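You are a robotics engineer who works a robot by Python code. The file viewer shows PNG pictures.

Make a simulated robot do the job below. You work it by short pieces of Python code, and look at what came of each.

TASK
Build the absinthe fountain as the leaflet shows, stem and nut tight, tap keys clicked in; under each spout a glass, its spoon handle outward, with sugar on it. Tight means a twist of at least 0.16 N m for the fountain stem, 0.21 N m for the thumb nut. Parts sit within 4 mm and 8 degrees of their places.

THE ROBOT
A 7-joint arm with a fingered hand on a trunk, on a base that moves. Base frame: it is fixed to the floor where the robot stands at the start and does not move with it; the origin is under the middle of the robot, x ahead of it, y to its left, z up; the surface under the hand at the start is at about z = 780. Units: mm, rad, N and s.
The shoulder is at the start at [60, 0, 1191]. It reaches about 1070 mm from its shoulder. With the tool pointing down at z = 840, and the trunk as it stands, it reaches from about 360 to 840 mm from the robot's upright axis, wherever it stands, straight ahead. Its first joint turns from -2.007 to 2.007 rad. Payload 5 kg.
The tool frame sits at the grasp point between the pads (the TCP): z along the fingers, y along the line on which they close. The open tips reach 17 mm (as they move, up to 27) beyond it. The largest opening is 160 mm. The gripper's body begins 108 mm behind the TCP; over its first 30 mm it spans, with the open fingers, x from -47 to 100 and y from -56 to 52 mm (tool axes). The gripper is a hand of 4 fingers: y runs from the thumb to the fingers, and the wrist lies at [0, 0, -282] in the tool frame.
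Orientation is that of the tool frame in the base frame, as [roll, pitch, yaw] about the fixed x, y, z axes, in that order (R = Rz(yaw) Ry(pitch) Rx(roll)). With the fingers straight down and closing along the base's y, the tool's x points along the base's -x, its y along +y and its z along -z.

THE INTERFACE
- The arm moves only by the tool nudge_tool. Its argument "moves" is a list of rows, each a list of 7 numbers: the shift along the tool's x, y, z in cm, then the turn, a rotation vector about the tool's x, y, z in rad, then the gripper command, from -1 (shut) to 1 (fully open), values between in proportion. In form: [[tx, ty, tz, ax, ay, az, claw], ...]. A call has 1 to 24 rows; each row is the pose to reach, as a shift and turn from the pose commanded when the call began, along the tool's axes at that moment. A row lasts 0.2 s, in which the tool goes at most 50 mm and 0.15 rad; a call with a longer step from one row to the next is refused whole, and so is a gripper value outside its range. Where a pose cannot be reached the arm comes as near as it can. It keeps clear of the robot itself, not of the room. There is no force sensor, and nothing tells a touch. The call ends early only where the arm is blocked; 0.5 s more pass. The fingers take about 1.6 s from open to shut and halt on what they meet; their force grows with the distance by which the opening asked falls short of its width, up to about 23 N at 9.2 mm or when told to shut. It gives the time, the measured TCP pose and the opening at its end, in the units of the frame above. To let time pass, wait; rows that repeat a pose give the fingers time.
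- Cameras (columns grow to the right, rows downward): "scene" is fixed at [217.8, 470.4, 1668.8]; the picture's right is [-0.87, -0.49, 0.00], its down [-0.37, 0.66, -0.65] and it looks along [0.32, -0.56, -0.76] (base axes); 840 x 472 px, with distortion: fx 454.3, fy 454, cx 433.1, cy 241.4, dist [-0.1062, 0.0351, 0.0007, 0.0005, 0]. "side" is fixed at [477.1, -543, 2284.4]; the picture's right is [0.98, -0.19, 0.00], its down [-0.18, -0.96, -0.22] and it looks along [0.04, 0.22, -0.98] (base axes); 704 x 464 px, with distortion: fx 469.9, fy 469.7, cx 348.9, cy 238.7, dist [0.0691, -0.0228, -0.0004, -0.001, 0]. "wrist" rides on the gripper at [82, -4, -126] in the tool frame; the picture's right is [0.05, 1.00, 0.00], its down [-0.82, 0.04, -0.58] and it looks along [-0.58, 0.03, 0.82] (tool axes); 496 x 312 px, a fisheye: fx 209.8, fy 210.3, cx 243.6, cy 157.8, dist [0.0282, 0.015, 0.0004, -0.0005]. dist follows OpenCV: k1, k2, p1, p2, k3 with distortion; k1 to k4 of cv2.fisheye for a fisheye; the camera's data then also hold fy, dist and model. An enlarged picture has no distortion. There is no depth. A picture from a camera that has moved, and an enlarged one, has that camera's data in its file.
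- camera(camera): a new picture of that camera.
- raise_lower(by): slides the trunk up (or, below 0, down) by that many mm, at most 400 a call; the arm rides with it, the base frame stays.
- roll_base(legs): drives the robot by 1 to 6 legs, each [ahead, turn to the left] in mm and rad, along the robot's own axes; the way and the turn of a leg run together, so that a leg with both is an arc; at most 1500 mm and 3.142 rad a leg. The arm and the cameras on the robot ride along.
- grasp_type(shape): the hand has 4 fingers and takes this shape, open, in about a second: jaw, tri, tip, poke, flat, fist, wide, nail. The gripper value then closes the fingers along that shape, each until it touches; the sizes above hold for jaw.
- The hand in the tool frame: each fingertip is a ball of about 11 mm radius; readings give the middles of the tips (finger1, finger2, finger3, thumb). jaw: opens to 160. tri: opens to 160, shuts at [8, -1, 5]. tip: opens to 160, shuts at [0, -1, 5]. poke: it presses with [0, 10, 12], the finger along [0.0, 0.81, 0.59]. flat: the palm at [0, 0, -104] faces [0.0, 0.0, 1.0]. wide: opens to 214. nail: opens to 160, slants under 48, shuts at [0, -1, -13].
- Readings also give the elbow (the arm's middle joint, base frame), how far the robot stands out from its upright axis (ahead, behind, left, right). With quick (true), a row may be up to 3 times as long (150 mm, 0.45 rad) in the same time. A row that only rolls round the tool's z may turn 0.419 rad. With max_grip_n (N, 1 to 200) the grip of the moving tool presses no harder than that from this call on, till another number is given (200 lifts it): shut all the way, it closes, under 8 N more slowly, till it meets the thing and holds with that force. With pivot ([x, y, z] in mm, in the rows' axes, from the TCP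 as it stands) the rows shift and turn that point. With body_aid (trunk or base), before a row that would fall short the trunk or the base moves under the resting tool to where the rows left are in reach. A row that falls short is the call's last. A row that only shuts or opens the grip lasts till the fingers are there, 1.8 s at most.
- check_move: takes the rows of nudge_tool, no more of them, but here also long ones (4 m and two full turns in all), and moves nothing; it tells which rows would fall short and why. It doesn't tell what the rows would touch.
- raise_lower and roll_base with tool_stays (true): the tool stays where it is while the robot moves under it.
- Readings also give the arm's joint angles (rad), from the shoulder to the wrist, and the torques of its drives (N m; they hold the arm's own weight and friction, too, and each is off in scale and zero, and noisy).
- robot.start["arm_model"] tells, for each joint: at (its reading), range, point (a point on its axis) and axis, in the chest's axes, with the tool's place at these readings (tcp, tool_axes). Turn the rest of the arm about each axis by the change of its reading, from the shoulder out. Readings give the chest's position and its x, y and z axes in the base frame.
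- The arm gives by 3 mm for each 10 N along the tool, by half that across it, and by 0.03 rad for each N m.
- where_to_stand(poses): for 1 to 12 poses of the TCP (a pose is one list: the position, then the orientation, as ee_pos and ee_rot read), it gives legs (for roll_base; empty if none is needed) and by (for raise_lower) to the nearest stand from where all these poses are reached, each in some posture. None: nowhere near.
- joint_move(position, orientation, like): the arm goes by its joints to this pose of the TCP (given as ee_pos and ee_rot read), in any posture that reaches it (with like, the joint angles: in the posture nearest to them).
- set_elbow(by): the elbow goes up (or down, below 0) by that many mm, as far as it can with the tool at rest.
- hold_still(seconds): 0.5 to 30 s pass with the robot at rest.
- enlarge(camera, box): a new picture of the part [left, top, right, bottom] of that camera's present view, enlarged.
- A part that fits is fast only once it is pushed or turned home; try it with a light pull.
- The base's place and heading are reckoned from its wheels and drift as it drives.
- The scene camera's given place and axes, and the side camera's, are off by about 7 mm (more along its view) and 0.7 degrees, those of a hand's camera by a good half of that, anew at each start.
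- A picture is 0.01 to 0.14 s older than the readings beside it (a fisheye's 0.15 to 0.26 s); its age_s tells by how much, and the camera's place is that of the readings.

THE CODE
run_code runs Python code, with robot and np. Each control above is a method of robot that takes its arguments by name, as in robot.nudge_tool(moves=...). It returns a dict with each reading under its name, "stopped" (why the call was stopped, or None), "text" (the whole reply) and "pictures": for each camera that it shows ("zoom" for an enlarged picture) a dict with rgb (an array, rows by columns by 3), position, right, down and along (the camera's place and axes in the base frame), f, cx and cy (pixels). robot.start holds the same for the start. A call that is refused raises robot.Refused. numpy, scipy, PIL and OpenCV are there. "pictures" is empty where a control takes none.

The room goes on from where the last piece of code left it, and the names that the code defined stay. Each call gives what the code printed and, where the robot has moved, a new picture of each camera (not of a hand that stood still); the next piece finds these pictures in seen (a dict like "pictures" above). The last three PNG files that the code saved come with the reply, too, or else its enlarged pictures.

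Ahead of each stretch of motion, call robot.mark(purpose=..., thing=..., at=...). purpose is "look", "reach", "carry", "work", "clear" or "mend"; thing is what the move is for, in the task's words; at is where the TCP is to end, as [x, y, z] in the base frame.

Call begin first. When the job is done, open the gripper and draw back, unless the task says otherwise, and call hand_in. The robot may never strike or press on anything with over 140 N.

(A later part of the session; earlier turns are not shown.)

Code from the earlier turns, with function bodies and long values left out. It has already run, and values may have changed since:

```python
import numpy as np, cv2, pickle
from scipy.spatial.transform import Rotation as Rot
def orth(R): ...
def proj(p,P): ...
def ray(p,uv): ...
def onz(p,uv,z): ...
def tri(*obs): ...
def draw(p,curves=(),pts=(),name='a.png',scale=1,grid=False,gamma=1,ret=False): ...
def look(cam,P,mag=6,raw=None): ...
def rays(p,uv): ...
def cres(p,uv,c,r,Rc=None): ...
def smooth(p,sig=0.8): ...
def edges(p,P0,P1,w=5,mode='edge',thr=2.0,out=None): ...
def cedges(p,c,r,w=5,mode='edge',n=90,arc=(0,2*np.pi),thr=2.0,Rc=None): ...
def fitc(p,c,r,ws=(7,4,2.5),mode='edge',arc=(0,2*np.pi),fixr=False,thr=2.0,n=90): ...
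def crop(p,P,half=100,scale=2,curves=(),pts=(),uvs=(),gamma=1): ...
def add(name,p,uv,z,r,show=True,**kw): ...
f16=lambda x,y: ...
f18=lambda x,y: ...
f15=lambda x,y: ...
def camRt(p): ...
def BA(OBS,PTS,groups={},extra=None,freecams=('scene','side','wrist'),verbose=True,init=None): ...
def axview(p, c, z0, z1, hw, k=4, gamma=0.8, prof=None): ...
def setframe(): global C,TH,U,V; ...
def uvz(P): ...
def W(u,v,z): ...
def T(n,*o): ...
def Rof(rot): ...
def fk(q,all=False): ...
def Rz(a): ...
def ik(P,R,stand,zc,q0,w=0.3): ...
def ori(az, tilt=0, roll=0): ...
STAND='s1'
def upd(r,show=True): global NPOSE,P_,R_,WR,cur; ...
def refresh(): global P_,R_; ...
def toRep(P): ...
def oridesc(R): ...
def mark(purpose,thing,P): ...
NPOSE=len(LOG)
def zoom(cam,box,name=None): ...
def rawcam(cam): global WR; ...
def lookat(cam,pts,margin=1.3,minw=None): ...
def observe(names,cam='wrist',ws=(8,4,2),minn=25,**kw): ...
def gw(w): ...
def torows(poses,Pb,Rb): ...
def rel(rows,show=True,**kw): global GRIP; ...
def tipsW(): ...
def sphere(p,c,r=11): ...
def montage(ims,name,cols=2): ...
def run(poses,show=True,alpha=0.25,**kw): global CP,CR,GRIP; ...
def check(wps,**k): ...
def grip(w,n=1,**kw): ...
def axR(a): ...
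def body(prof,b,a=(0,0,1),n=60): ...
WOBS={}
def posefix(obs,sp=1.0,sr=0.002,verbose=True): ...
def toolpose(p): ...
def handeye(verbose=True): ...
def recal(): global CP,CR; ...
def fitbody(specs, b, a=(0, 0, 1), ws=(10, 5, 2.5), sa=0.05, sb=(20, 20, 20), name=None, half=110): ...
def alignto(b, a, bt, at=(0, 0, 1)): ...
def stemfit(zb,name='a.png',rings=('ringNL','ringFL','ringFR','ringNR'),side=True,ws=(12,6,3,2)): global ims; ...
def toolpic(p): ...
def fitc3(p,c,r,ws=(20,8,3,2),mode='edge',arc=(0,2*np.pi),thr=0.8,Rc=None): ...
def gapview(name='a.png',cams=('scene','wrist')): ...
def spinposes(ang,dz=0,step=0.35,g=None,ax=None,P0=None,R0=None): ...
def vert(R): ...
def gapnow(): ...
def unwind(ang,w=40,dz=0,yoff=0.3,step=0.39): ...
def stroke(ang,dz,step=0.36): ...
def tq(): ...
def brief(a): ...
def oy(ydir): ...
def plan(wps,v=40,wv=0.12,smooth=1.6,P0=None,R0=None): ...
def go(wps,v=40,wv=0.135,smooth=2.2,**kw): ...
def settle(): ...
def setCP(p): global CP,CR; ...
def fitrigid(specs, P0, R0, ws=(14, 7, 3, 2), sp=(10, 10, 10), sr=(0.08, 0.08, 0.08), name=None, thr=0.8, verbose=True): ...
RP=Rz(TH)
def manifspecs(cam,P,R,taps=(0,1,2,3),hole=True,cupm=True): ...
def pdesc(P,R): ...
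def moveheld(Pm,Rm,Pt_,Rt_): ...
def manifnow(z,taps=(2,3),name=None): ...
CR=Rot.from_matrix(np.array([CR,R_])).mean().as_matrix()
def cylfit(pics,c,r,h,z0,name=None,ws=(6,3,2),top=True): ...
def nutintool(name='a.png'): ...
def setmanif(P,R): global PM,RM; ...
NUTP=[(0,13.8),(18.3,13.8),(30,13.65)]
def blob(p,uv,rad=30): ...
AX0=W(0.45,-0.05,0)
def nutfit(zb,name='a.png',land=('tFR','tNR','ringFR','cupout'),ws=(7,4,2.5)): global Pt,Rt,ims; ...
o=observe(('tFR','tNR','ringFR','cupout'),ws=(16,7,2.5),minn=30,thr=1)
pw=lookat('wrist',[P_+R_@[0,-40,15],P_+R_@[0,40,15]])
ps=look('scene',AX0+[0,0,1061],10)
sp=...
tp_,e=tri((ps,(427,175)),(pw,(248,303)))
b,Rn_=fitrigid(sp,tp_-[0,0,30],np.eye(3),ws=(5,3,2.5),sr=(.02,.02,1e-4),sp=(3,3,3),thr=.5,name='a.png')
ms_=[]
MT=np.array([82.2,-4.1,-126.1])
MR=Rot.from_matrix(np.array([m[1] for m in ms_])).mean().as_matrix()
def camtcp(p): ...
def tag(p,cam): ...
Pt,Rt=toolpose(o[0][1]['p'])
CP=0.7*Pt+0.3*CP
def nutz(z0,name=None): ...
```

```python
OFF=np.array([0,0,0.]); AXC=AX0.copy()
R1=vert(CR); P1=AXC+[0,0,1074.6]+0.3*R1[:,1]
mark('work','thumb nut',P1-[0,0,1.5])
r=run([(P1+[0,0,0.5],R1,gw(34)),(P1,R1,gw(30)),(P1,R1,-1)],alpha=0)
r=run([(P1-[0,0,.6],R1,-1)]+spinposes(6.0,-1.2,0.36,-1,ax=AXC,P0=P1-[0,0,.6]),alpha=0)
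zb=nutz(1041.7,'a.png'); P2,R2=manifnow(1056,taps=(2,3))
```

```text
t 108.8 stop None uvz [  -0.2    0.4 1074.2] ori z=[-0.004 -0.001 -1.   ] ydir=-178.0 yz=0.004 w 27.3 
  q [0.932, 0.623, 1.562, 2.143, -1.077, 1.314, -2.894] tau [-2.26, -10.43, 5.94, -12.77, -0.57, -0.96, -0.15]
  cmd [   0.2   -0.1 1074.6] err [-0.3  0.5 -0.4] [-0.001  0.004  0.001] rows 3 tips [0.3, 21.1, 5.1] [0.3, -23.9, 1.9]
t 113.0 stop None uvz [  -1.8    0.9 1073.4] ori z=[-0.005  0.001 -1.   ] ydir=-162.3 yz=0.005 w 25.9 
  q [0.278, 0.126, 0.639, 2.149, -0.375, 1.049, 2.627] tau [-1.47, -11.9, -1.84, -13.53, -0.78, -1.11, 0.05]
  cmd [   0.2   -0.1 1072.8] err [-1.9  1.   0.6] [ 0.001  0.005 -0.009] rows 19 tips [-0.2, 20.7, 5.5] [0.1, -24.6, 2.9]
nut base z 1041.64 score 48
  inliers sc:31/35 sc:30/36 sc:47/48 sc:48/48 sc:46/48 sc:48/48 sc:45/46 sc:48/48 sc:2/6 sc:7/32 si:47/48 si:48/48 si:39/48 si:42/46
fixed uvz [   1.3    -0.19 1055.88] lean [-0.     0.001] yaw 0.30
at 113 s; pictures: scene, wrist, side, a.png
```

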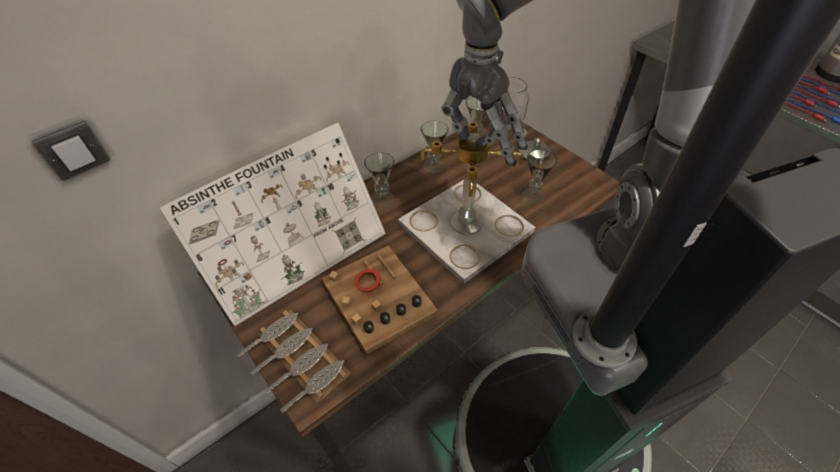

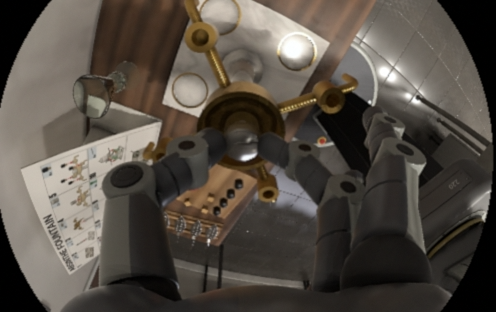

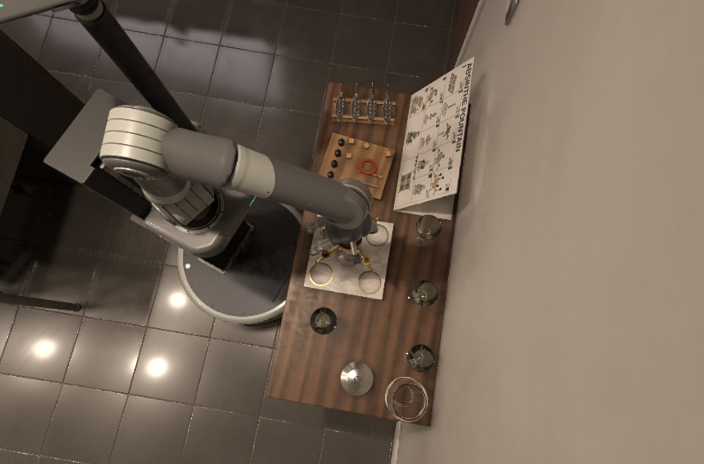

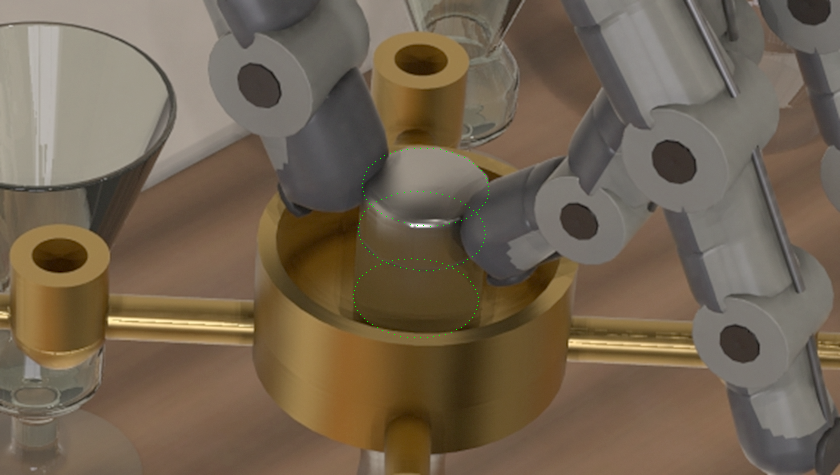

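```python
def cycle(ang_back,ang,ztop,step=0.36):
    R1=vert(CR); P1=AXC+[0,0,1077.3]+1.5*R1[:,1]
    ps_=[(CP+[0,0,.7],CR,gw(27)),(np.r_[P1[:2],1076.3],R1,gw(35))]+spinposes(-ang_back,0,0.39,gw(35),ax=AXC,P0=P1,R0=R1)
    run(ps_,alpha=0,show=False); print('  open: q7',cur['joint angles'][6],cur['joint torques'][4:],cur['stopped'])
    if cur['stopped']: return
    P1=AXC+[0,0,max(ztop+2.0,1072.3)]+1.7*CR[:,1]
    run([(P1+[0,0,1.5],CR,gw(31)),(P1,CR,gw(28)),(P1,CR,-1)],alpha=0,show=False); print('  shut: w',cur['width'],cur['joint torques'][4:],uvz(P_).round(1))
    if ang: run(spinposes(ang,-ang/5.03,step,-1,ax=AXC),alpha=0)
cycle(6.0,6.2,zb+30); zb=nutz(zb-1.2); P2,R2=manifnow(1056,taps=(2,3))
if not cur['stopped'] and abs(np.degrees(np.arctan2(*(RP.T@R2)[[1,0],0])))<2:
    cycle(6.2,6.2,zb+30); zb=nutz(zb-1.2,'a.png'); P2,R2=manifnow(1056,taps=(2,3))
```

```text
open: q7 -2.943 [-0.03, -0.02, -0.08] None
  shut: w 24.7 [-0.23, -0.16, -0.09] [  -1.2    0.2 1073.6]
t 123.1 stop None uvz [  -1.4   -0.8 1073.3] ori z=[ 0.005 -0.003 -1.   ] ydir=-173.2 yz=-0.005 w 24.2 
  q [0.211, 0.115, 0.569, 2.157, -0.361, 1.037, 2.813] tau [-1.29, -12.84, -1.26, -12.56, -0.14, -0.39, -0.1]
  cmd [  -1.2   -0.3 1072.4] err [-0.2 -0.6  0.9] [-0.003 -0.005  0.001] rows 19 tips [0.1, 20.6, 5.8] [-0.1, -23.6, 4.1]
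nut base z 1040.18 score 40
  inliers sc:34/38 sc:31/42 sc:45/48 sc:48/48 sc:47/47 sc:48/48 sc:38/46 sc:48/48 sc:29/39 sc:48/48 si:48/48 si:48/48 si:44/47 si:48/48
fixed uvz [   1.27   -0.05 1055.87] lean [-0.     0.001] yaw 0.30
  open: q7 -2.964 [-0.21, 0.06, -0.08] None
  shut: w 26.0 [-0.41, 0.15, -0.01] [   0.     1.3 1073.2]
t 133.0 stop None uvz [  -0.    1. 1072.] ori z=[ 0.002  0.005 -1.   ] ydir=-173.4 yz=-0.003 w 25.3 
  q [0.176, 0.113, 0.529, 2.157, -0.344, 1.033, 2.803] tau [-0.15, -12.73, -2.93, -11.72, -0.9, -0.35, -0.08]
  cmd [  -1.2   -0.3 1071.1] err [1.2 1.3 0.9] [ 0.005 -0.002 -0.004] rows 19 tips [-0.2, 20.2, 4.6] [-0.5, -23.0, 2.9]
nut base z 1039.11 score 40
  inliers sc:31/37 sc:34/42 sc:44/47 sc:48/48 sc:47/48 sc:48/48 sc:38/39 sc:48/48 sc:39/42 sc:48/48 si:47/48 si:48/48 si:48/48 si:48/48
fixed uvz [   1.21   -0.25 1055.87] lean [-0.001  0.001] yaw 0.30
at 133 s; pictures: scene, wrist, side, a.png
```

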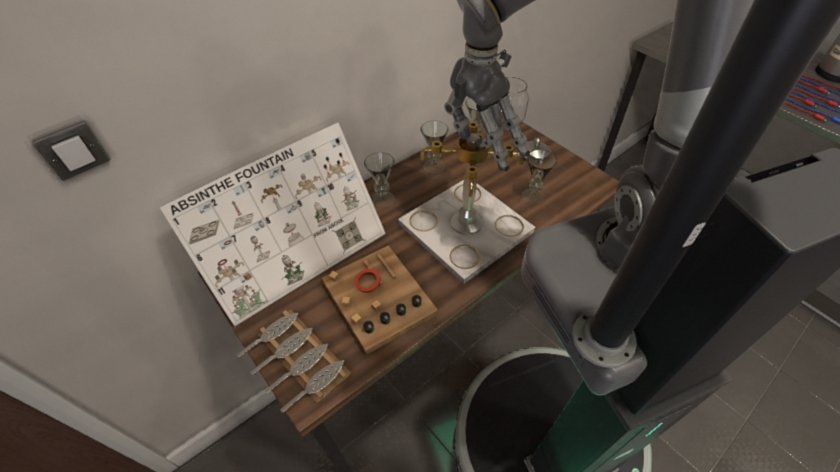

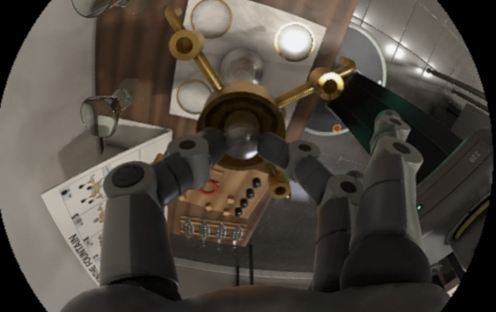

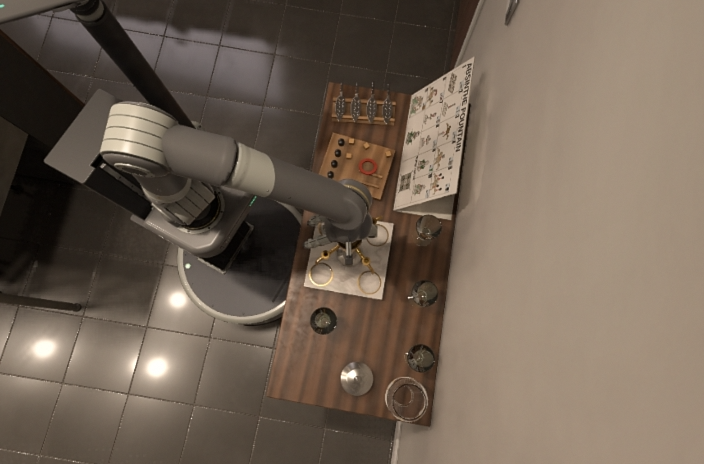

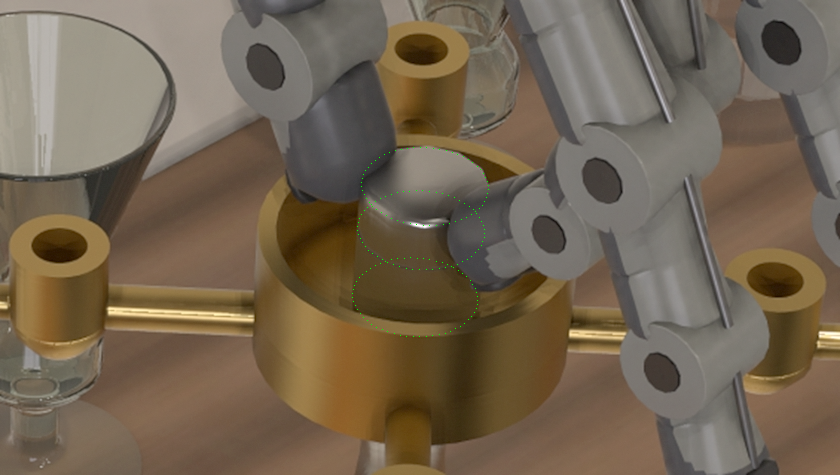

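```python
cycle(6.2,0,zb+30)
a=4.6; run(spinposes(a,-0.9,0.36,-1,ax=AXC),alpha=0,show=False); brief(a)
while a<6.15 and tq()<0.27 and not cur['stopped']:
    d=min(0.55 if tq()<0.12 else 0.2,6.2-a)
    run(spinposes(d,-d/5,0.36,-1,ax=AXC),alpha=0,show=False); a+=d; brief(a)
print(cur['joint angles'],cur['joint torques'],uvz(P_))
zb=nutz(1038,'a.png'); P2,R2=manifnow(1056,taps=(2,3))
```

```text
open: q7 -2.967 [-0.06, -0.17, -0.05] None
  shut: w 26.4 [-0.1, 0.13, -0.15] [   0.3   -0.6 1072. ]
ang 4.60 tq 0.05 w 24.8 lag -0.0095 tips [0.0, 20.7, 4.6] [-0.1, -24.1, 2.7] None
ang 5.15 tq -0.06 w 24.7 lag -0.0035 tips [0.0, 20.7, 4.6] [-0.1, -24.1, 2.7] None
ang 5.70 tq 0.09 w 24.5 lag 0.0005 tips [0.0, 20.7, 4.6] [0.0, -22.6, 3.2] None
ang 6.20 tq 0.05 w 24.5 lag -0.0045 tips [0.0, 20.7, 4.6] [0.0, -22.6, 3.2] None
[0.157, 0.117, 0.508, 2.154, -0.347, 1.035, 2.803] [-1.89, -12.66, -1.75, -12.25, -0.21, -0.1, -0.01] [  -0.721    0.109 1071.6  ]
nut base z 1037.56 score 38
  inliers sc:35/39 sc:31/38 sc:47/48 sc:48/48 sc:47/48 sc:48/48 sc:35/41 sc:48/48 sc:37/45 sc:48/48 si:47/48 si:48/48 si:45/47 si:48/48
fixed uvz [   1.27   -0.07 1055.87] lean [-0.001  0.001] yaw 0.30
at 145 s; pictures: scene, wrist, side, a.png
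```

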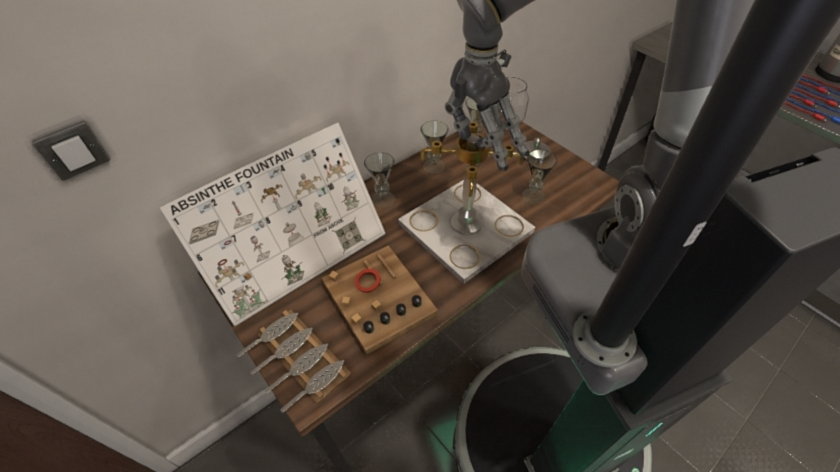

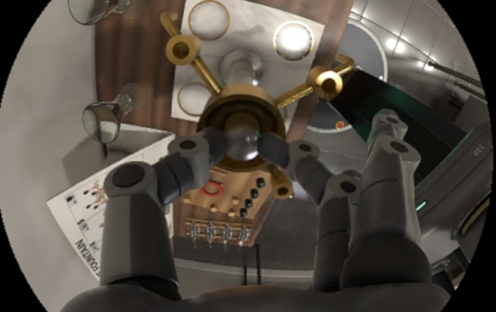

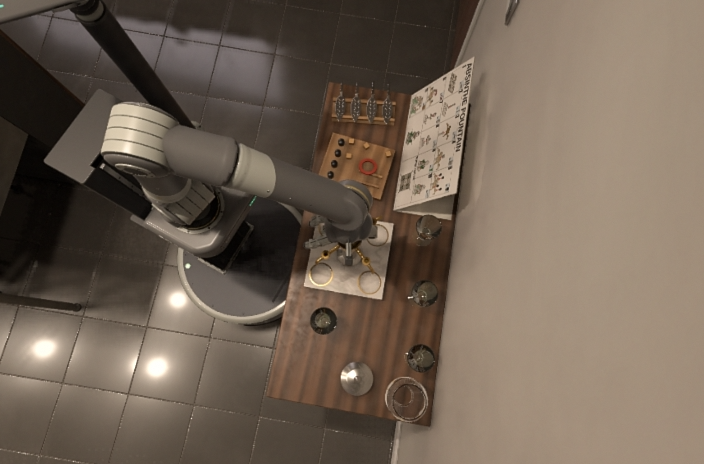

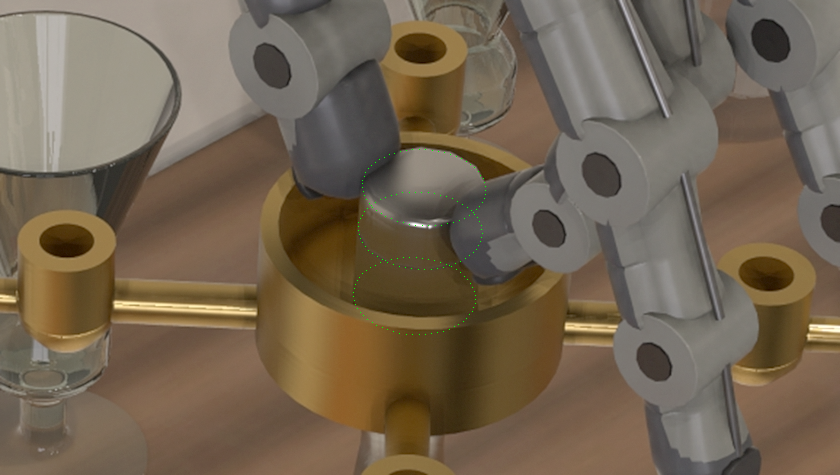

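```python
cycle(2.9,0,1068)
run([(CP-[0,0,1.0],CR,-1)],alpha=0,show=False)
a=0
while a<2.6 and tq()<0.30 and not cur['stopped']:
    d=0.35 if tq()<0.12 else 0.15
    run(spinposes(d,-d/8,0.36,-1,ax=AXC),alpha=0,show=False); a+=d; brief(a)
    P2,R2=manifnow(1056,taps=(2,3))
    if abs(np.degrees(np.arctan2(*(RP.T@R2)[[1,0],0])))>2: break
print(cur['joint angles'],cur['joint torques'],uvz(P_))
zb=nutz(1038,'a.png')
```

```text
open: q7 -0.045 [-0.25, -0.28, 0.02] None
  shut: w 24.9 [-0.55, -0.88, -0.01] [   3.4    0.6 1076.7]
ang 0.35 tq 0.07 w 23.1 lag 0.0025 tips [0.2, 14.3, 2.5] [-0.3, -19.9, 0.8] None
  inliers sc:35/43 sc:37/40 sc:45/46 sc:48/48 sc:46/48 sc:48/48 sc:8/22 sc:13/25 sc:48/48 sc:48/48 si:22/27 si:20/30 si:44/48 si:48/48
fixed uvz [   1.25   -0.1  1055.93] lean [-0.001  0.001] yaw 0.34
ang 0.70 tq 0.06 w 23.1 lag 0.0035 tips [0.1, 12.6, 3.0] [0.0, -15.4, 0.1] None
  inliers sc:43/46 sc:40/45 sc:44/46 sc:48/48 sc:46/47 sc:48/48 sc:4/9 sc:1/6 sc:48/48 sc:48/48 si:39/43 si:46/47 si:43/46 si:48/48
fixed uvz [   1.13   -0.27 1055.86] lean [-0.001  0.002] yaw 0.26
ang 1.05 tq 0.06 w 22.5 lag 0.0075 tips [0.2, 14.8, 3.5] [0.0, -15.4, 0.1] None
  inliers sc:40/43 sc:41/43 sc:39/42 sc:48/48 sc:46/47 sc:48/48 sc:9/21 sc:7/28 sc:48/48 sc:48/48 si:22/32 si:10/20 si:44/48 si:46/47
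fixed uvz [   1.07   -0.32 1055.82] lean [-0.001  0.002] yaw -0.24
ang 1.40 tq 0.10 w 22.1 lag 0.0095 tips [0.2, 14.8, 3.5] [0.0, -15.4, 0.1] None
  inliers sc:39/42 sc:38/41 sc:39/44 sc:48/48 sc:46/47 sc:48/48 sc:27/31 sc:48/48 sc:45/45 sc:47/47 si:32/44 si:40/43 si:38/47 si:45/48
fixed uvz [   0.95   -0.24 1055.76] lean [-0.001  0.002] yaw -0.48
ang 1.75 tq 0.26 w 22.3 lag 0.0125 tips [0.2, 14.8, 3.5] [0.0, -15.4, 0.1] None
  inliers sc:38/42 sc:36/39 sc:42/45 sc:48/48 sc:47/47 sc:48/48 sc:46/47 sc:48/48 sc:47/48 sc:48/48 si:44/46 si:46/47 si:9/26 si:11/28
fixed uvz [   0.93   -0.18 1055.77] lean [-0.001  0.002] yaw -0.59
ang 1.90 tq 0.24 w 22.3 lag 0.0135 tips [0.2, 14.8, 3.5] [0.2, -14.9, -0.2] None
  inliers sc:38/42 sc:35/39 sc:44/46 sc:48/48 sc:45/46 sc:48/48 sc:43/46 sc:48/48 sc:47/47 sc:48/48 si:47/47 si:46/47 si:27/38 si:14/25
fixed uvz [   0.85   -0.14 1055.78] lean [-0.001  0.002] yaw -0.59
ang 2.05 tq 0.28 w 22.1 lag 0.0195 tips [0.2, 14.8, 3.5] [-0.2, -16.3, 0.2] None
  inliers sc:39/39 sc:33/36 sc:47/47 sc:48/48 sc:46/47 sc:48/48 sc:44/45 sc:48/48 sc:45/46 sc:48/48 si:46/46 si:47/48 si:35/41 si:44/47
fixed uvz [   0.85   -0.12 1055.77] lean [-0.001  0.003] yaw -0.62
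ang 2.20 tq 0.28 w 21.9 lag 0.0104 tips [0.2, 14.8, 3.5] [0.4, -15.5, -0.3] None
  inliers sc:38/40 sc:34/35 sc:47/47 sc:48/48 sc:47/47 sc:48/48 sc:38/41 sc:48/48 sc:46/47 sc:48/48 si:45/46 si:47/48 si:39/45 si:42/46
fixed uvz [   0.87   -0.09 1055.78] lean [-0.001  0.003] yaw -0.52
ang 2.35 tq 0.29 w 21.9 lag 0.0105 tips [0.2, 14.8, 3.5] [0.4, -15.5, -0.3] None
  inliers sc:36/40 sc:36/39 sc:47/48 sc:48/48 sc:46/47 sc:48/48 sc:33/39 sc:48/48 sc:47/48 sc:48/48 si:35/37 si:36/39 si:29/36 si:9/23
fixed uvz [   0.92   -0.08 1055.76] lean [-0.001  0.003] yaw -0.61
ang 2.50 tq 0.03 w 22.0 lag 0.0055 tips [0.2, 14.8, 3.5] [0.4, -15.5, -0.3] None
  inliers sc:38/40 sc:34/38 sc:47/47 sc:48/48 sc:47/48 sc:48/48 sc:35/40 sc:35/40 sc:34/39 sc:33/34 si:28/40 si:9/14 si:9/21 si:12/28
fixed uvz [   0.96   -0.12 1055.71] lean [-0.001  0.003] yaw -0.53
ang 2.85 tq 0.13 w 21.9 lag 0.0135 tips [0.2, 14.8, 3.5] [0.4, -15.5, -0.3] None
  inliers sc:34/43 sc:35/40 sc:47/47 sc:48/48 sc:47/48 sc:48/48 sc:25/36 sc:33/36 sc:24/32 sc:3/12 si:46/47 si:48/48 si:45/46 si:44/46
fixed uvz [   1.05   -0.05 1055.76] lean [-0.     0.003] yaw -0.57
[0.15, 0.105, 0.499, 2.145, -0.363, 1.061, 2.731] [-6.58, -6.69, 4.19, -8.78, 3.32, -0.33, 0.07] [  -2.848   -6.213 1078.5  ]
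nut base z 1036.93 score 38
at 158 s; pictures: scene, wrist, side, a.png
```

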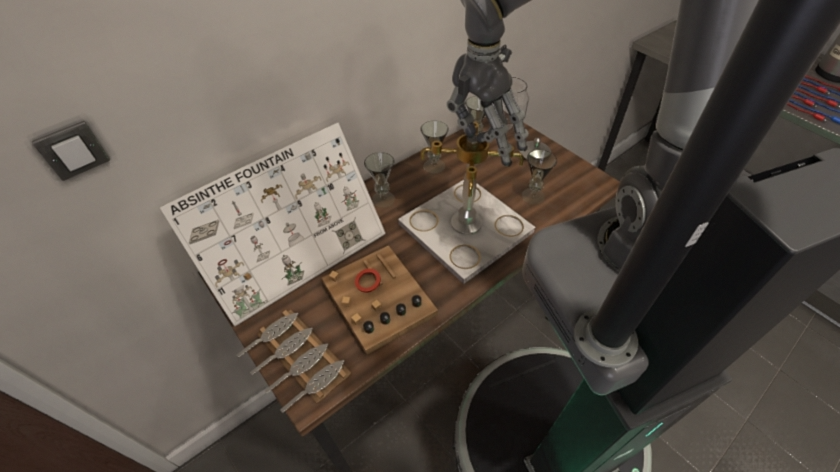

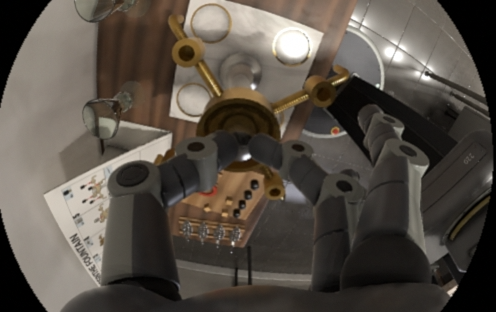

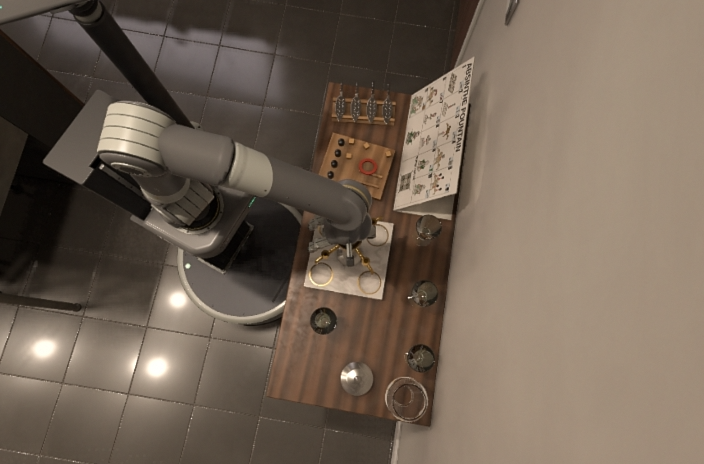

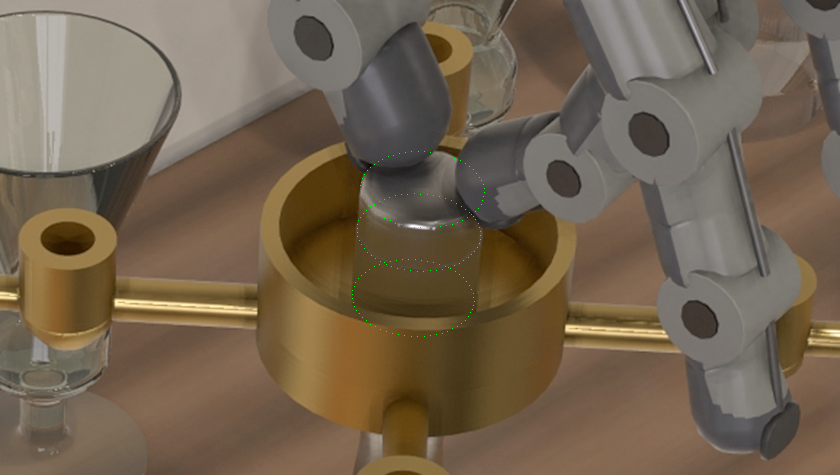

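```python
mark('mend','thumb nut',AXC+[0,0,1077.5])
R1=vert(CR); P1=AXC+[0,0,1077.8]+1.5*R1[:,1]
ps_=[((CP+P_)/2+[0,0,1],CR,-1),(P_+[0,0,.5],CR,gw(22)),(P1+[0,0,.7],R1,gw(33))]+spinposes(-2.75,0,0.39,gw(33),ax=AXC,P0=P1,R0=R1)
run(ps_,alpha=0); settle()
P2,R2=manifnow(1056,taps=(2,3)); setmanif(P2,R2); zb=nutz(1037.3)
ims=[]; o=observe(('tNL','tFL','cupout','ringFL','ringNL'),ws=(16,7,2.5),minn=30,thr=1); posefix(o,sp=1.5,sr=.003); Pt,Rt=toolpose(o[0][1]['p']); print(uvz(Pt),oridesc(Rt))
pw=lookat('wrist',[P_+R_@[0,-32,12],P_+R_@[0,32,12]]); ps=look('scene',AX0+[0,0,1061],10)
montage([draw(q,body(NUTP,AX0+[0,0,zb]),ret=True,gamma=.7,grid=True) for q in (ps,pw)],'a.png')
```

```text
t 161.0 stop None uvz [   1.7   -1.3 1078.8] ori z=[ 0.001 -0.003 -1.   ] ydir=-12.3 yz=0.002 w 34.4 
  q [0.442, 0.141, 0.819, 2.14, -0.419, 1.061, 0.045] tau [-1.79, -10.32, -0.96, -12.39, -0.22, -0.05, -0.08]
  cmd [   1.9   -0.4 1077.8] err [-0.2 -0.9  1. ] [-0.003 -0.001  0.009] rows 12 tips [0.1, 26.9, 6.0] [-0.3, -29.4, 4.2]
  inliers sc:37/40 sc:35/41 sc:39/43 sc:48/48 sc:46/48 sc:48/48 sc:37/39 sc:48/48 sc:48/48 sc:48/48 si:46/47 si:43/45 si:44/47 si:44/45
fixed uvz [   0.94   -0.33 1055.84] lean [-0.001  0.001] yaw -0.45
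nut base z 1037.53 score 42
tNL wrist d [-2.   0.4] dr -0.02 90 0.15
tFL wrist d [-2.7  0.8] dr -0.11 86 0.21
cupout wrist d [-2.  1.] dr -0.34 67 0.27
ringFL wrist d [-2.5  1. ] dr -0.16 90 0.13
ringNL wrist d [-1.9  0.5] dr -3.66 90 0.19
posefix p072 [ 2.8  0.2 -1.8 -0.2 -2.9  2. ] rms 5.55
[   3.143   -0.395 1078.092] z=[-0.001 -0.001 -1.   ] ydir=-12.6 yz=-0.000
at 162 s; pictures: scene, wrist, side, a.png
```

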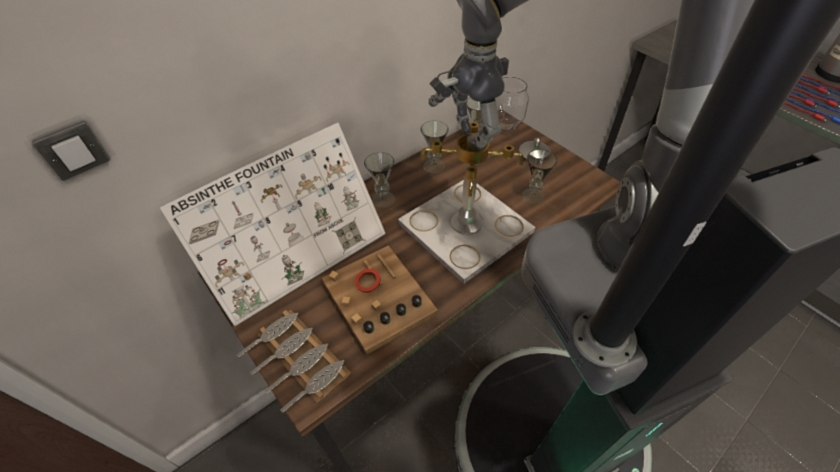

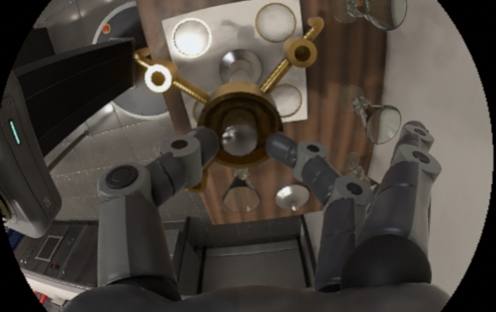

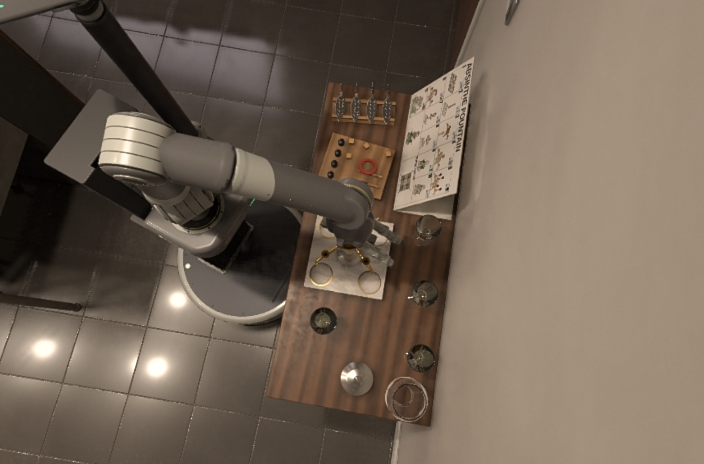

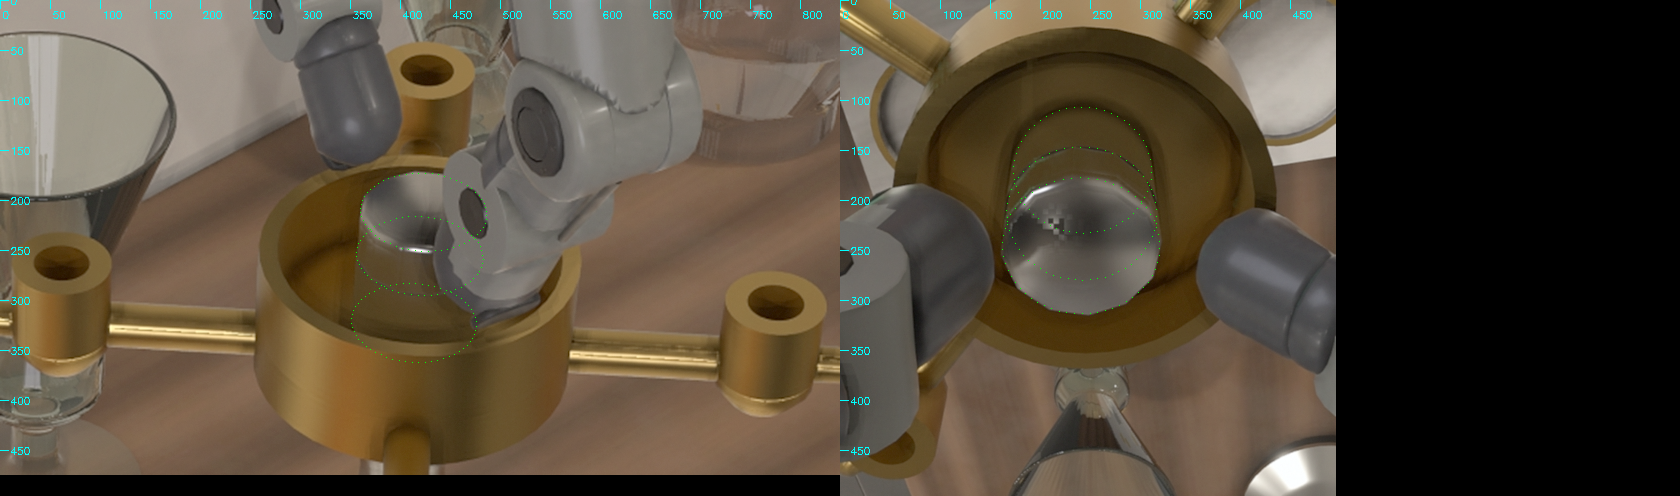

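```python
posefix([x for x in o if x[0]!='ringNL'],sp=1.5,sr=.003); Pt,Rt=toolpose(o[0][1]['p']); print(uvz(Pt),uvz(CP))
AXC=AX0-0.6*(Pt-CP)*[1,1,0]
R1=Rz(-0.147)@vert(CR); P1=AXC+0.8*R1[:,1]
mark('work','thumb nut',P1+[0,0,1067.5])
r=run([(P1+[0,0,1075],R1,gw(32)),(P1+[0,0,1071.5],R1,gw(29)),(P1+[0,0,1068.5],R1,gw(27.5)),(P1+[0,0,1067.5],R1,gw(27))],alpha=0)
r=run([(CP,CR,-1)],alpha=0)
pw=lookat('wrist',[P_+R_@[0,-32,12],P_+R_@[0,32,12]]); ps=look('scene',AX0+[0,0,1061],10)
montage([draw(q,ret=True,gamma=.7) for q in (ps,pw)],'a.png')
```

```text
posefix p072 [ 2.4 -0.2 -1.5 -1.4 -0.3  1.1] rms 0.35
[   3.107   -0.386 1077.774] [   1.913   -0.382 1077.8  ]
t 162.8 stop None uvz [   1.1   -0.9 1071.1] ori z=[-0.003 -0.002 -1.   ] ydir=-21.0 yz=-0.002 w 27.8 
  q [0.415, 0.152, 0.794, 2.149, -0.421, 1.042, 0.208] tau [-1.64, -8.72, -0.42, -11.13, -0.29, -0.33, -0.11]
  cmd [   0.5   -0.3 1067.5] err [ 0.6 -0.6  3.6] [-0.002  0.003  0.004] rows 4 tips [-0.1, 24.7, 7.2] [0.0, -25.5, 4.6]
t 163.9 stop None uvz [   1.1   -0.2 1069.2] ori z=[-0.001 -0.003 -1.   ] ydir=-21.0 yz=0.001 w 23.3 
  q [0.415, 0.152, 0.794, 2.152, -0.421, 1.038, 0.211] tau [-1.62, -10.51, -1.05, -10.77, -0.3, -0.46, -0.1]
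  cmd [   0.5   -0.3 1067.5] err [0.7 0.1 1.7] [-0.003  0.001  0.004] rows 1 tips [-0.1, 20.3, 6.1] [-0.2, -24.3, 2.7]
at 164 s; pictures: scene, wrist, side, a.png
```

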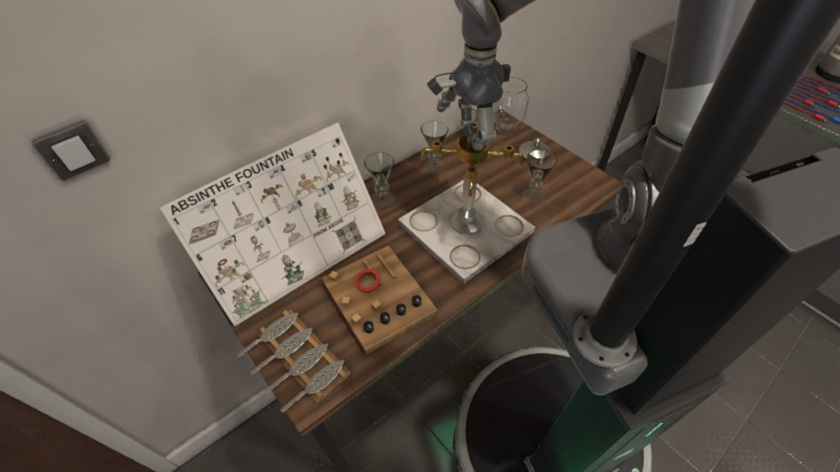

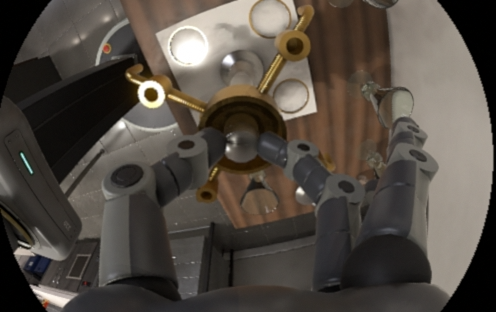

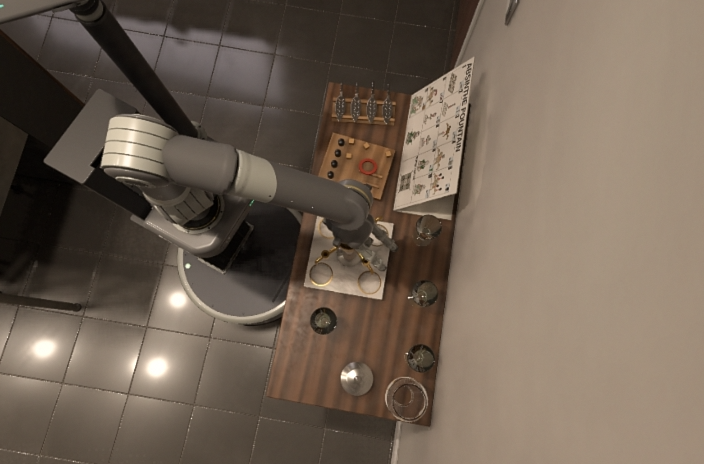

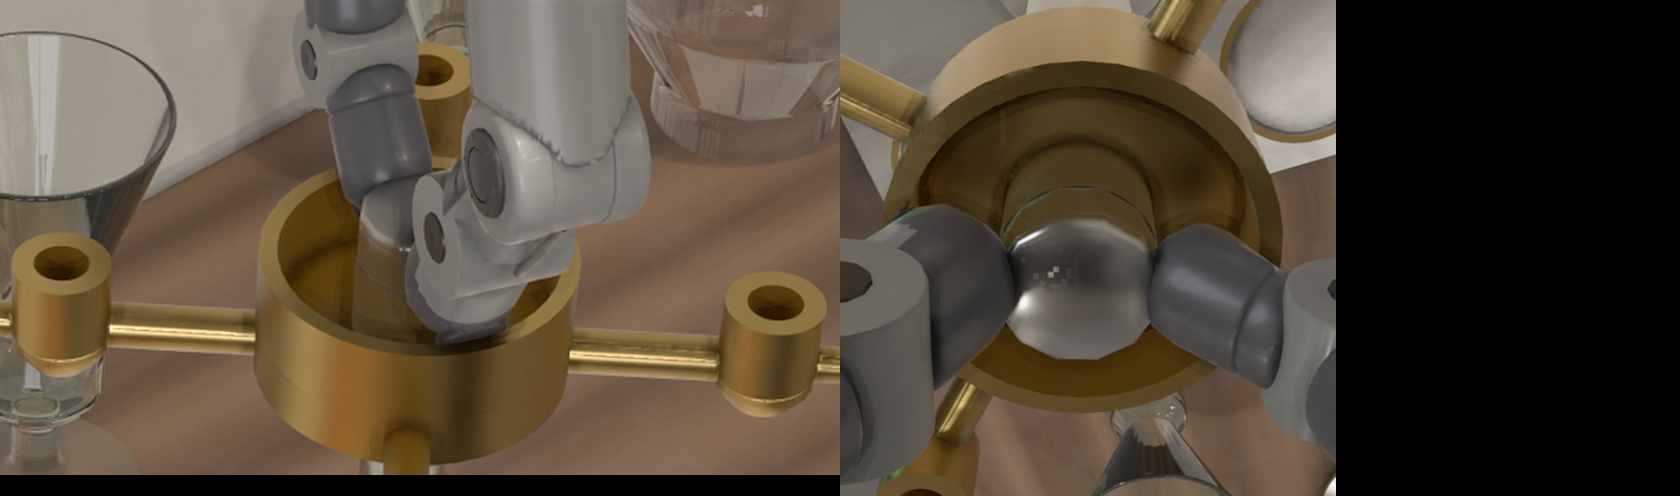

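```python
a=0; L=[pw['rgb']]; T_=[]
for k in range(5):
    d=0.12
    run(spinposes(d,1.0 if k==0 else 0,0.36,-1,ax=AXC),alpha=0,show=False); a+=d; brief(a); T_.append(tq()); print('   z',P_[2],cur['joint torques'])
    L.append(lookat('wrist',[P_+R_@[0,-32,12],P_+R_@[0,32,12]])['rgb'])
    P2,R2=manifnow(1056,taps=(2,3))
    if abs(np.degrees(np.arctan2(*(RP.T@R2)[[1,0],0])))>1.6 or cur['stopped'] or (len(T_)>1 and min(T_[-2:])>0.3): break
montage([(255*(l/255.)**.7).astype(np.uint8) for l in L],'a.png',3)
```

```text
ang 0.12 tq 0.26 w 23.3 lag 0.0085 tips [-0.1, 20.3, 6.1] [-0.2, -24.3, 2.7] None
   z 1069.3 [-1.73, -11.53, -0.37, -12.58, 0.12, -0.7, 0.2]
  inliers sc:35/37 sc:36/38 sc:41/44 sc:48/48 sc:46/47 sc:48/48 sc:11/20 sc:16/20 sc:48/48 sc:48/48 si:13/30 si:16/36 si:44/47 si:48/48
fixed uvz [   1.08   -0.31 1055.81] lean [-0.     0.002] yaw -0.71
ang 0.24 tq 0.16 w 23.2 lag 0.0155 tips [-0.1, 20.3, 6.1] [-0.2, -24.3, 2.7] None
   z 1070.6 [-0.8, -11.16, -2.03, -11.04, -0.63, 0.13, 0.1]
  inliers sc:37/40 sc:37/41 sc:38/43 sc:48/48 sc:46/47 sc:48/48 sc:6/21 sc:4/11 sc:48/48 sc:48/48 si:18/28 si:6/20 si:44/48 si:46/46
fixed uvz [   0.88   -0.43 1055.84] lean [-0.001  0.002] yaw -0.71
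ang 0.36 tq 0.31 w 22.8 lag 0.0175 tips [-0.1, 20.3, 6.1] [-0.7, -22.7, 3.3] None
   z 1070.0 [0.14, -11.54, -2.63, -9.68, -0.71, 0.71, 0.25]
  inliers sc:38/44 sc:37/38 sc:39/44 sc:48/48 sc:47/47 sc:48/48 sc:3/14 sc:8/8 sc:48/48 sc:48/48 si:29/35 si:20/31 si:44/47 si:48/48
fixed uvz [   0.8    -0.49 1055.82] lean [-0.002  0.002] yaw -0.80
ang 0.48 tq 0.19 w 22.8 lag 0.0155 tips [-0.2, 18.5, 5.9] [-0.7, -22.7, 3.3] None
   z 1069.5 [1.15, -11.33, -4.27, -8.7, -1.37, 1.55, 0.13]
  inliers sc:38/40 sc:40/42 sc:41/45 sc:48/48 sc:46/47 sc:48/48 sc:8/15 sc:0/7 sc:48/48 sc:48/48 si:36/42 si:47/48 si:44/48 si:48/48
fixed uvz [   0.74   -0.52 1055.81] lean [-0.002  0.001] yaw -1.00
ang 0.60 tq 0.21 w 22.3 lag 0.0094 tips [-0.2, 18.5, 5.9] [-0.7, -22.7, 3.3] None
   z 1070.1 [-0.14, -11.07, -3.39, -7.23, -0.93, 1.85, 0.15]
  inliers sc:37/41 sc:35/43 sc:42/44 sc:48/48 sc:46/47 sc:48/48 sc:5/11 sc:1/6 sc:48/48 sc:48/48 si:47/48 si:43/44 si:45/48 si:44/45
fixed uvz [   0.71   -0.52 1055.81] lean [-0.002  0.001] yaw -1.10
at 168 s; pictures: scene, wrist, side, a.png
```

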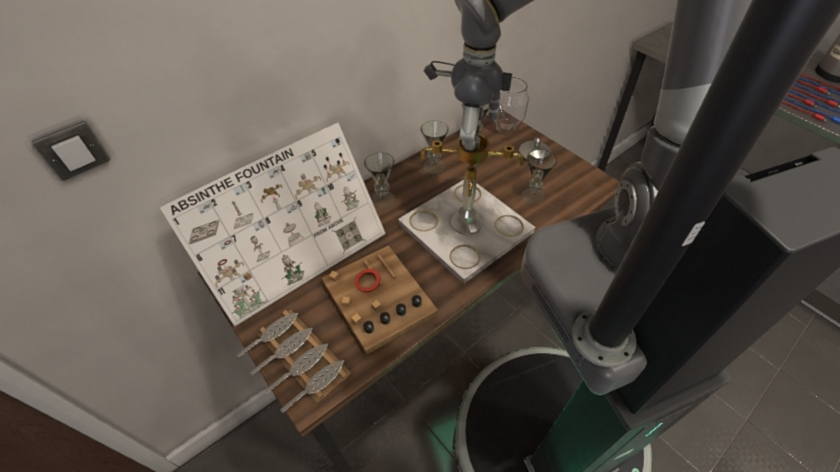

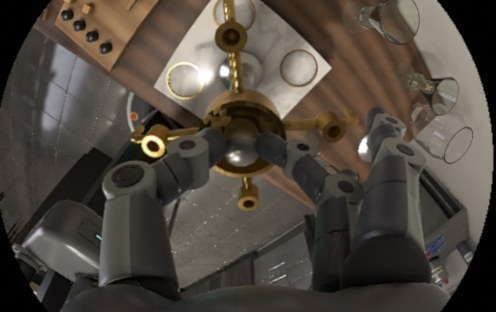

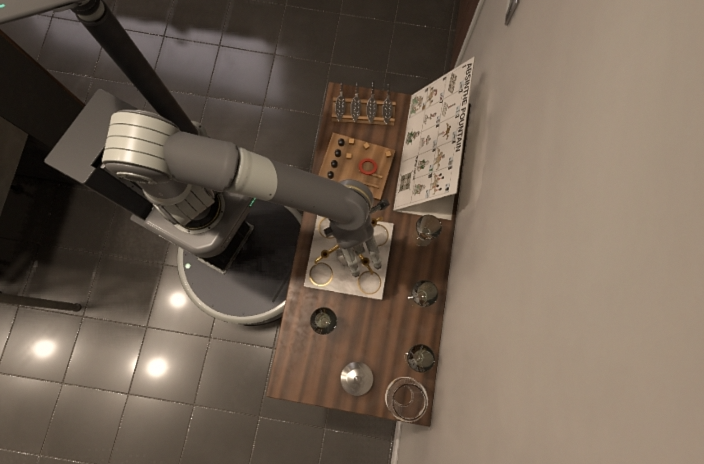

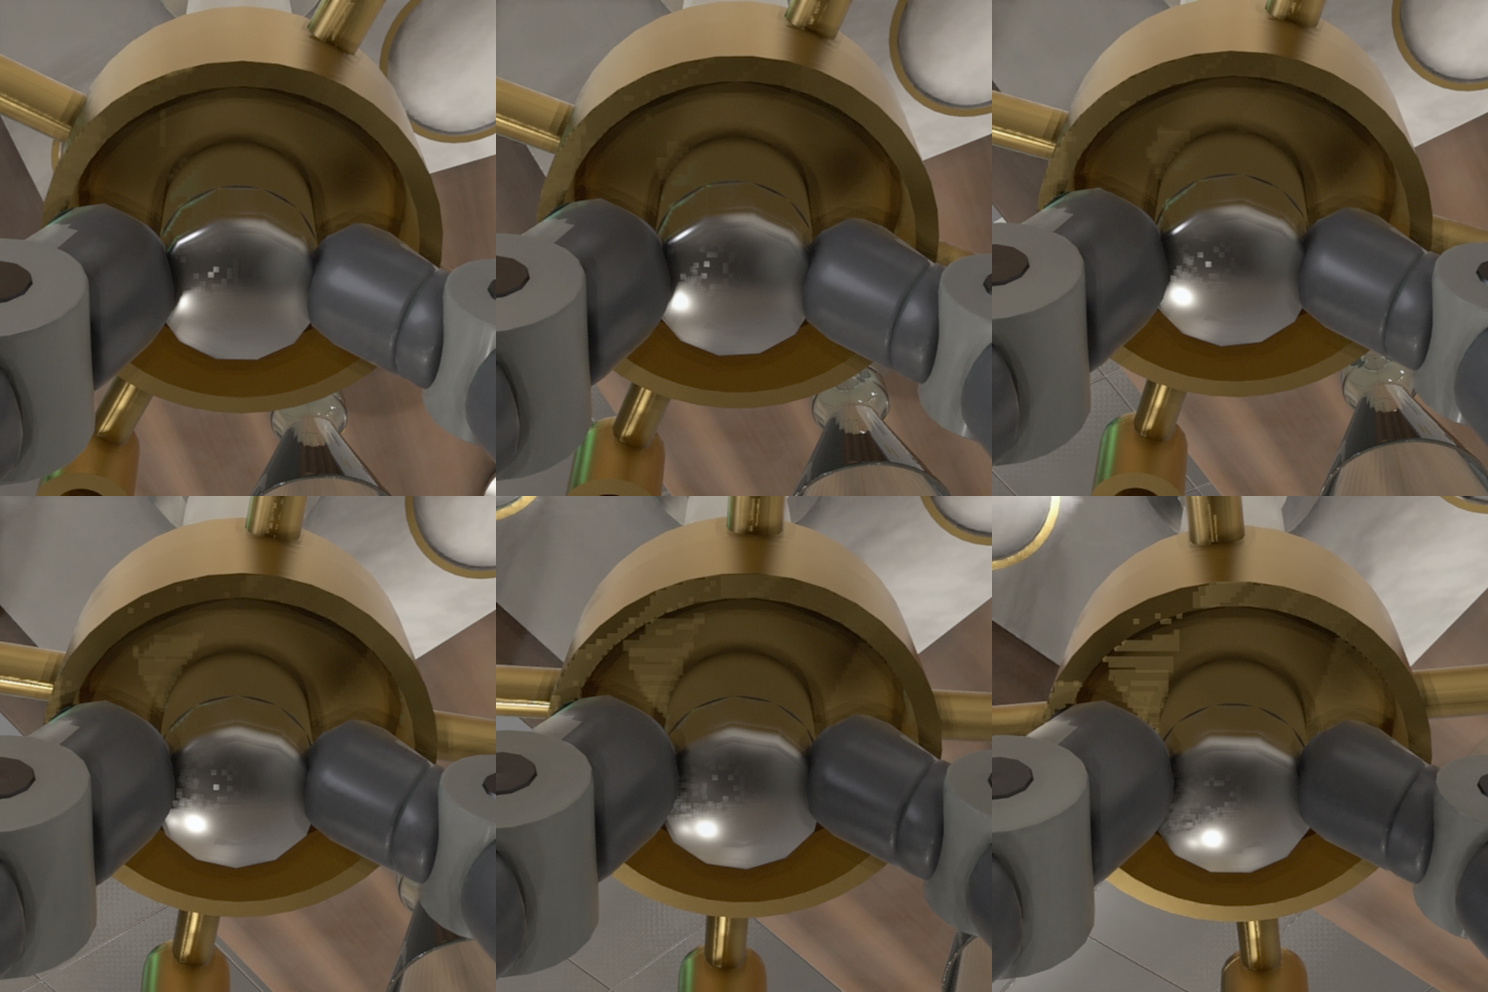

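```python
T_=[cur['joint torques'][6]]
for i in range(2): settle(); T_.append(cur['joint torques'][6])
print(T_,cur['joint torques'],uvz(P_),uvz(CP))
def topview(p,c,hw=20,k=12,gamma=.6,R=None):
    s=np.arange(-hw,hw,1/k); A,Bv=np.meshgrid(s,s); R=RP if R is None else R
    Pp=np.array(c)+(-A[...,None])*R[:,1]+(-Bv[...,None])*R[:,0]    # +u up, +v left
    uv=proj(p,Pp.reshape(-1,3)).reshape(len(s),len(s),2).astype(np.float32)
    im=cv2.remap(p['rgb'],uv[...,0],uv[...,1],cv2.INTER_CUBIC); return (255*(im/255.)**gamma).astype(np.uint8)
def nutangle(p):
    # polygon phase from the silhouette of the top's far side
    c=AX0+[0,0,1067.5]; t=(camRt(p)[1]-c); a0=np.arctan2(t[1],t[0])+np.pi
    f=fitc(p,c,13.65,ws=(25,10,5),arc=(a0-1.0,a0+1.0),fixr=True,thr=.8); c=f['c']
    uv=cedges(p,c,13.65,5,'edge',160,(a0-.9,a0+.9),.8); Q=np.array([onz(p,u,c[2]) for u in uv])-c; a=np.arctan2(Q[:,1],Q[:,0])-TH; r=np.hypot(Q[:,0],Q[:,1])
    best=None
    for ph in np.radians(np.arange(0,30,.25)):
        m=1/np.cos((a-ph)%(np.pi/6)-np.pi/12); A=np.c_[m,np.cos(a),np.sin(a)]; x=np.linalg.lstsq(A,r,rcond=None)[0]; e=np.mean(np.abs(A@x-r))
        if best is None or e<best[0]: best=(e,np.degrees(ph))
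    return best,c
pw2=lookat('wrist',[P_+R_@[0,-32,12],P_+R_@[0,32,12]])
out=[]
for q in (pw,pw2):
    bst,c=nutangle(q); print('vertex phase',bst); out.append(topview(q,c))
montage(out,'a.png')
```

```text
[0.15, 0.12, 0.14] [0.0, -11.13, -3.3, -7.41, -1.01, 1.69, 0.14] [   5.095    0.899 1070.1  ] [   0.185   -0.708 1068.5  ]
vertex phase (np.float64(0.02015297624782707), np.float64(25.5))
vertex phase (np.float64(0.020968879301862142), np.float64(22.0))
at 169 s; pictures: scene, wrist, side, a.png
```

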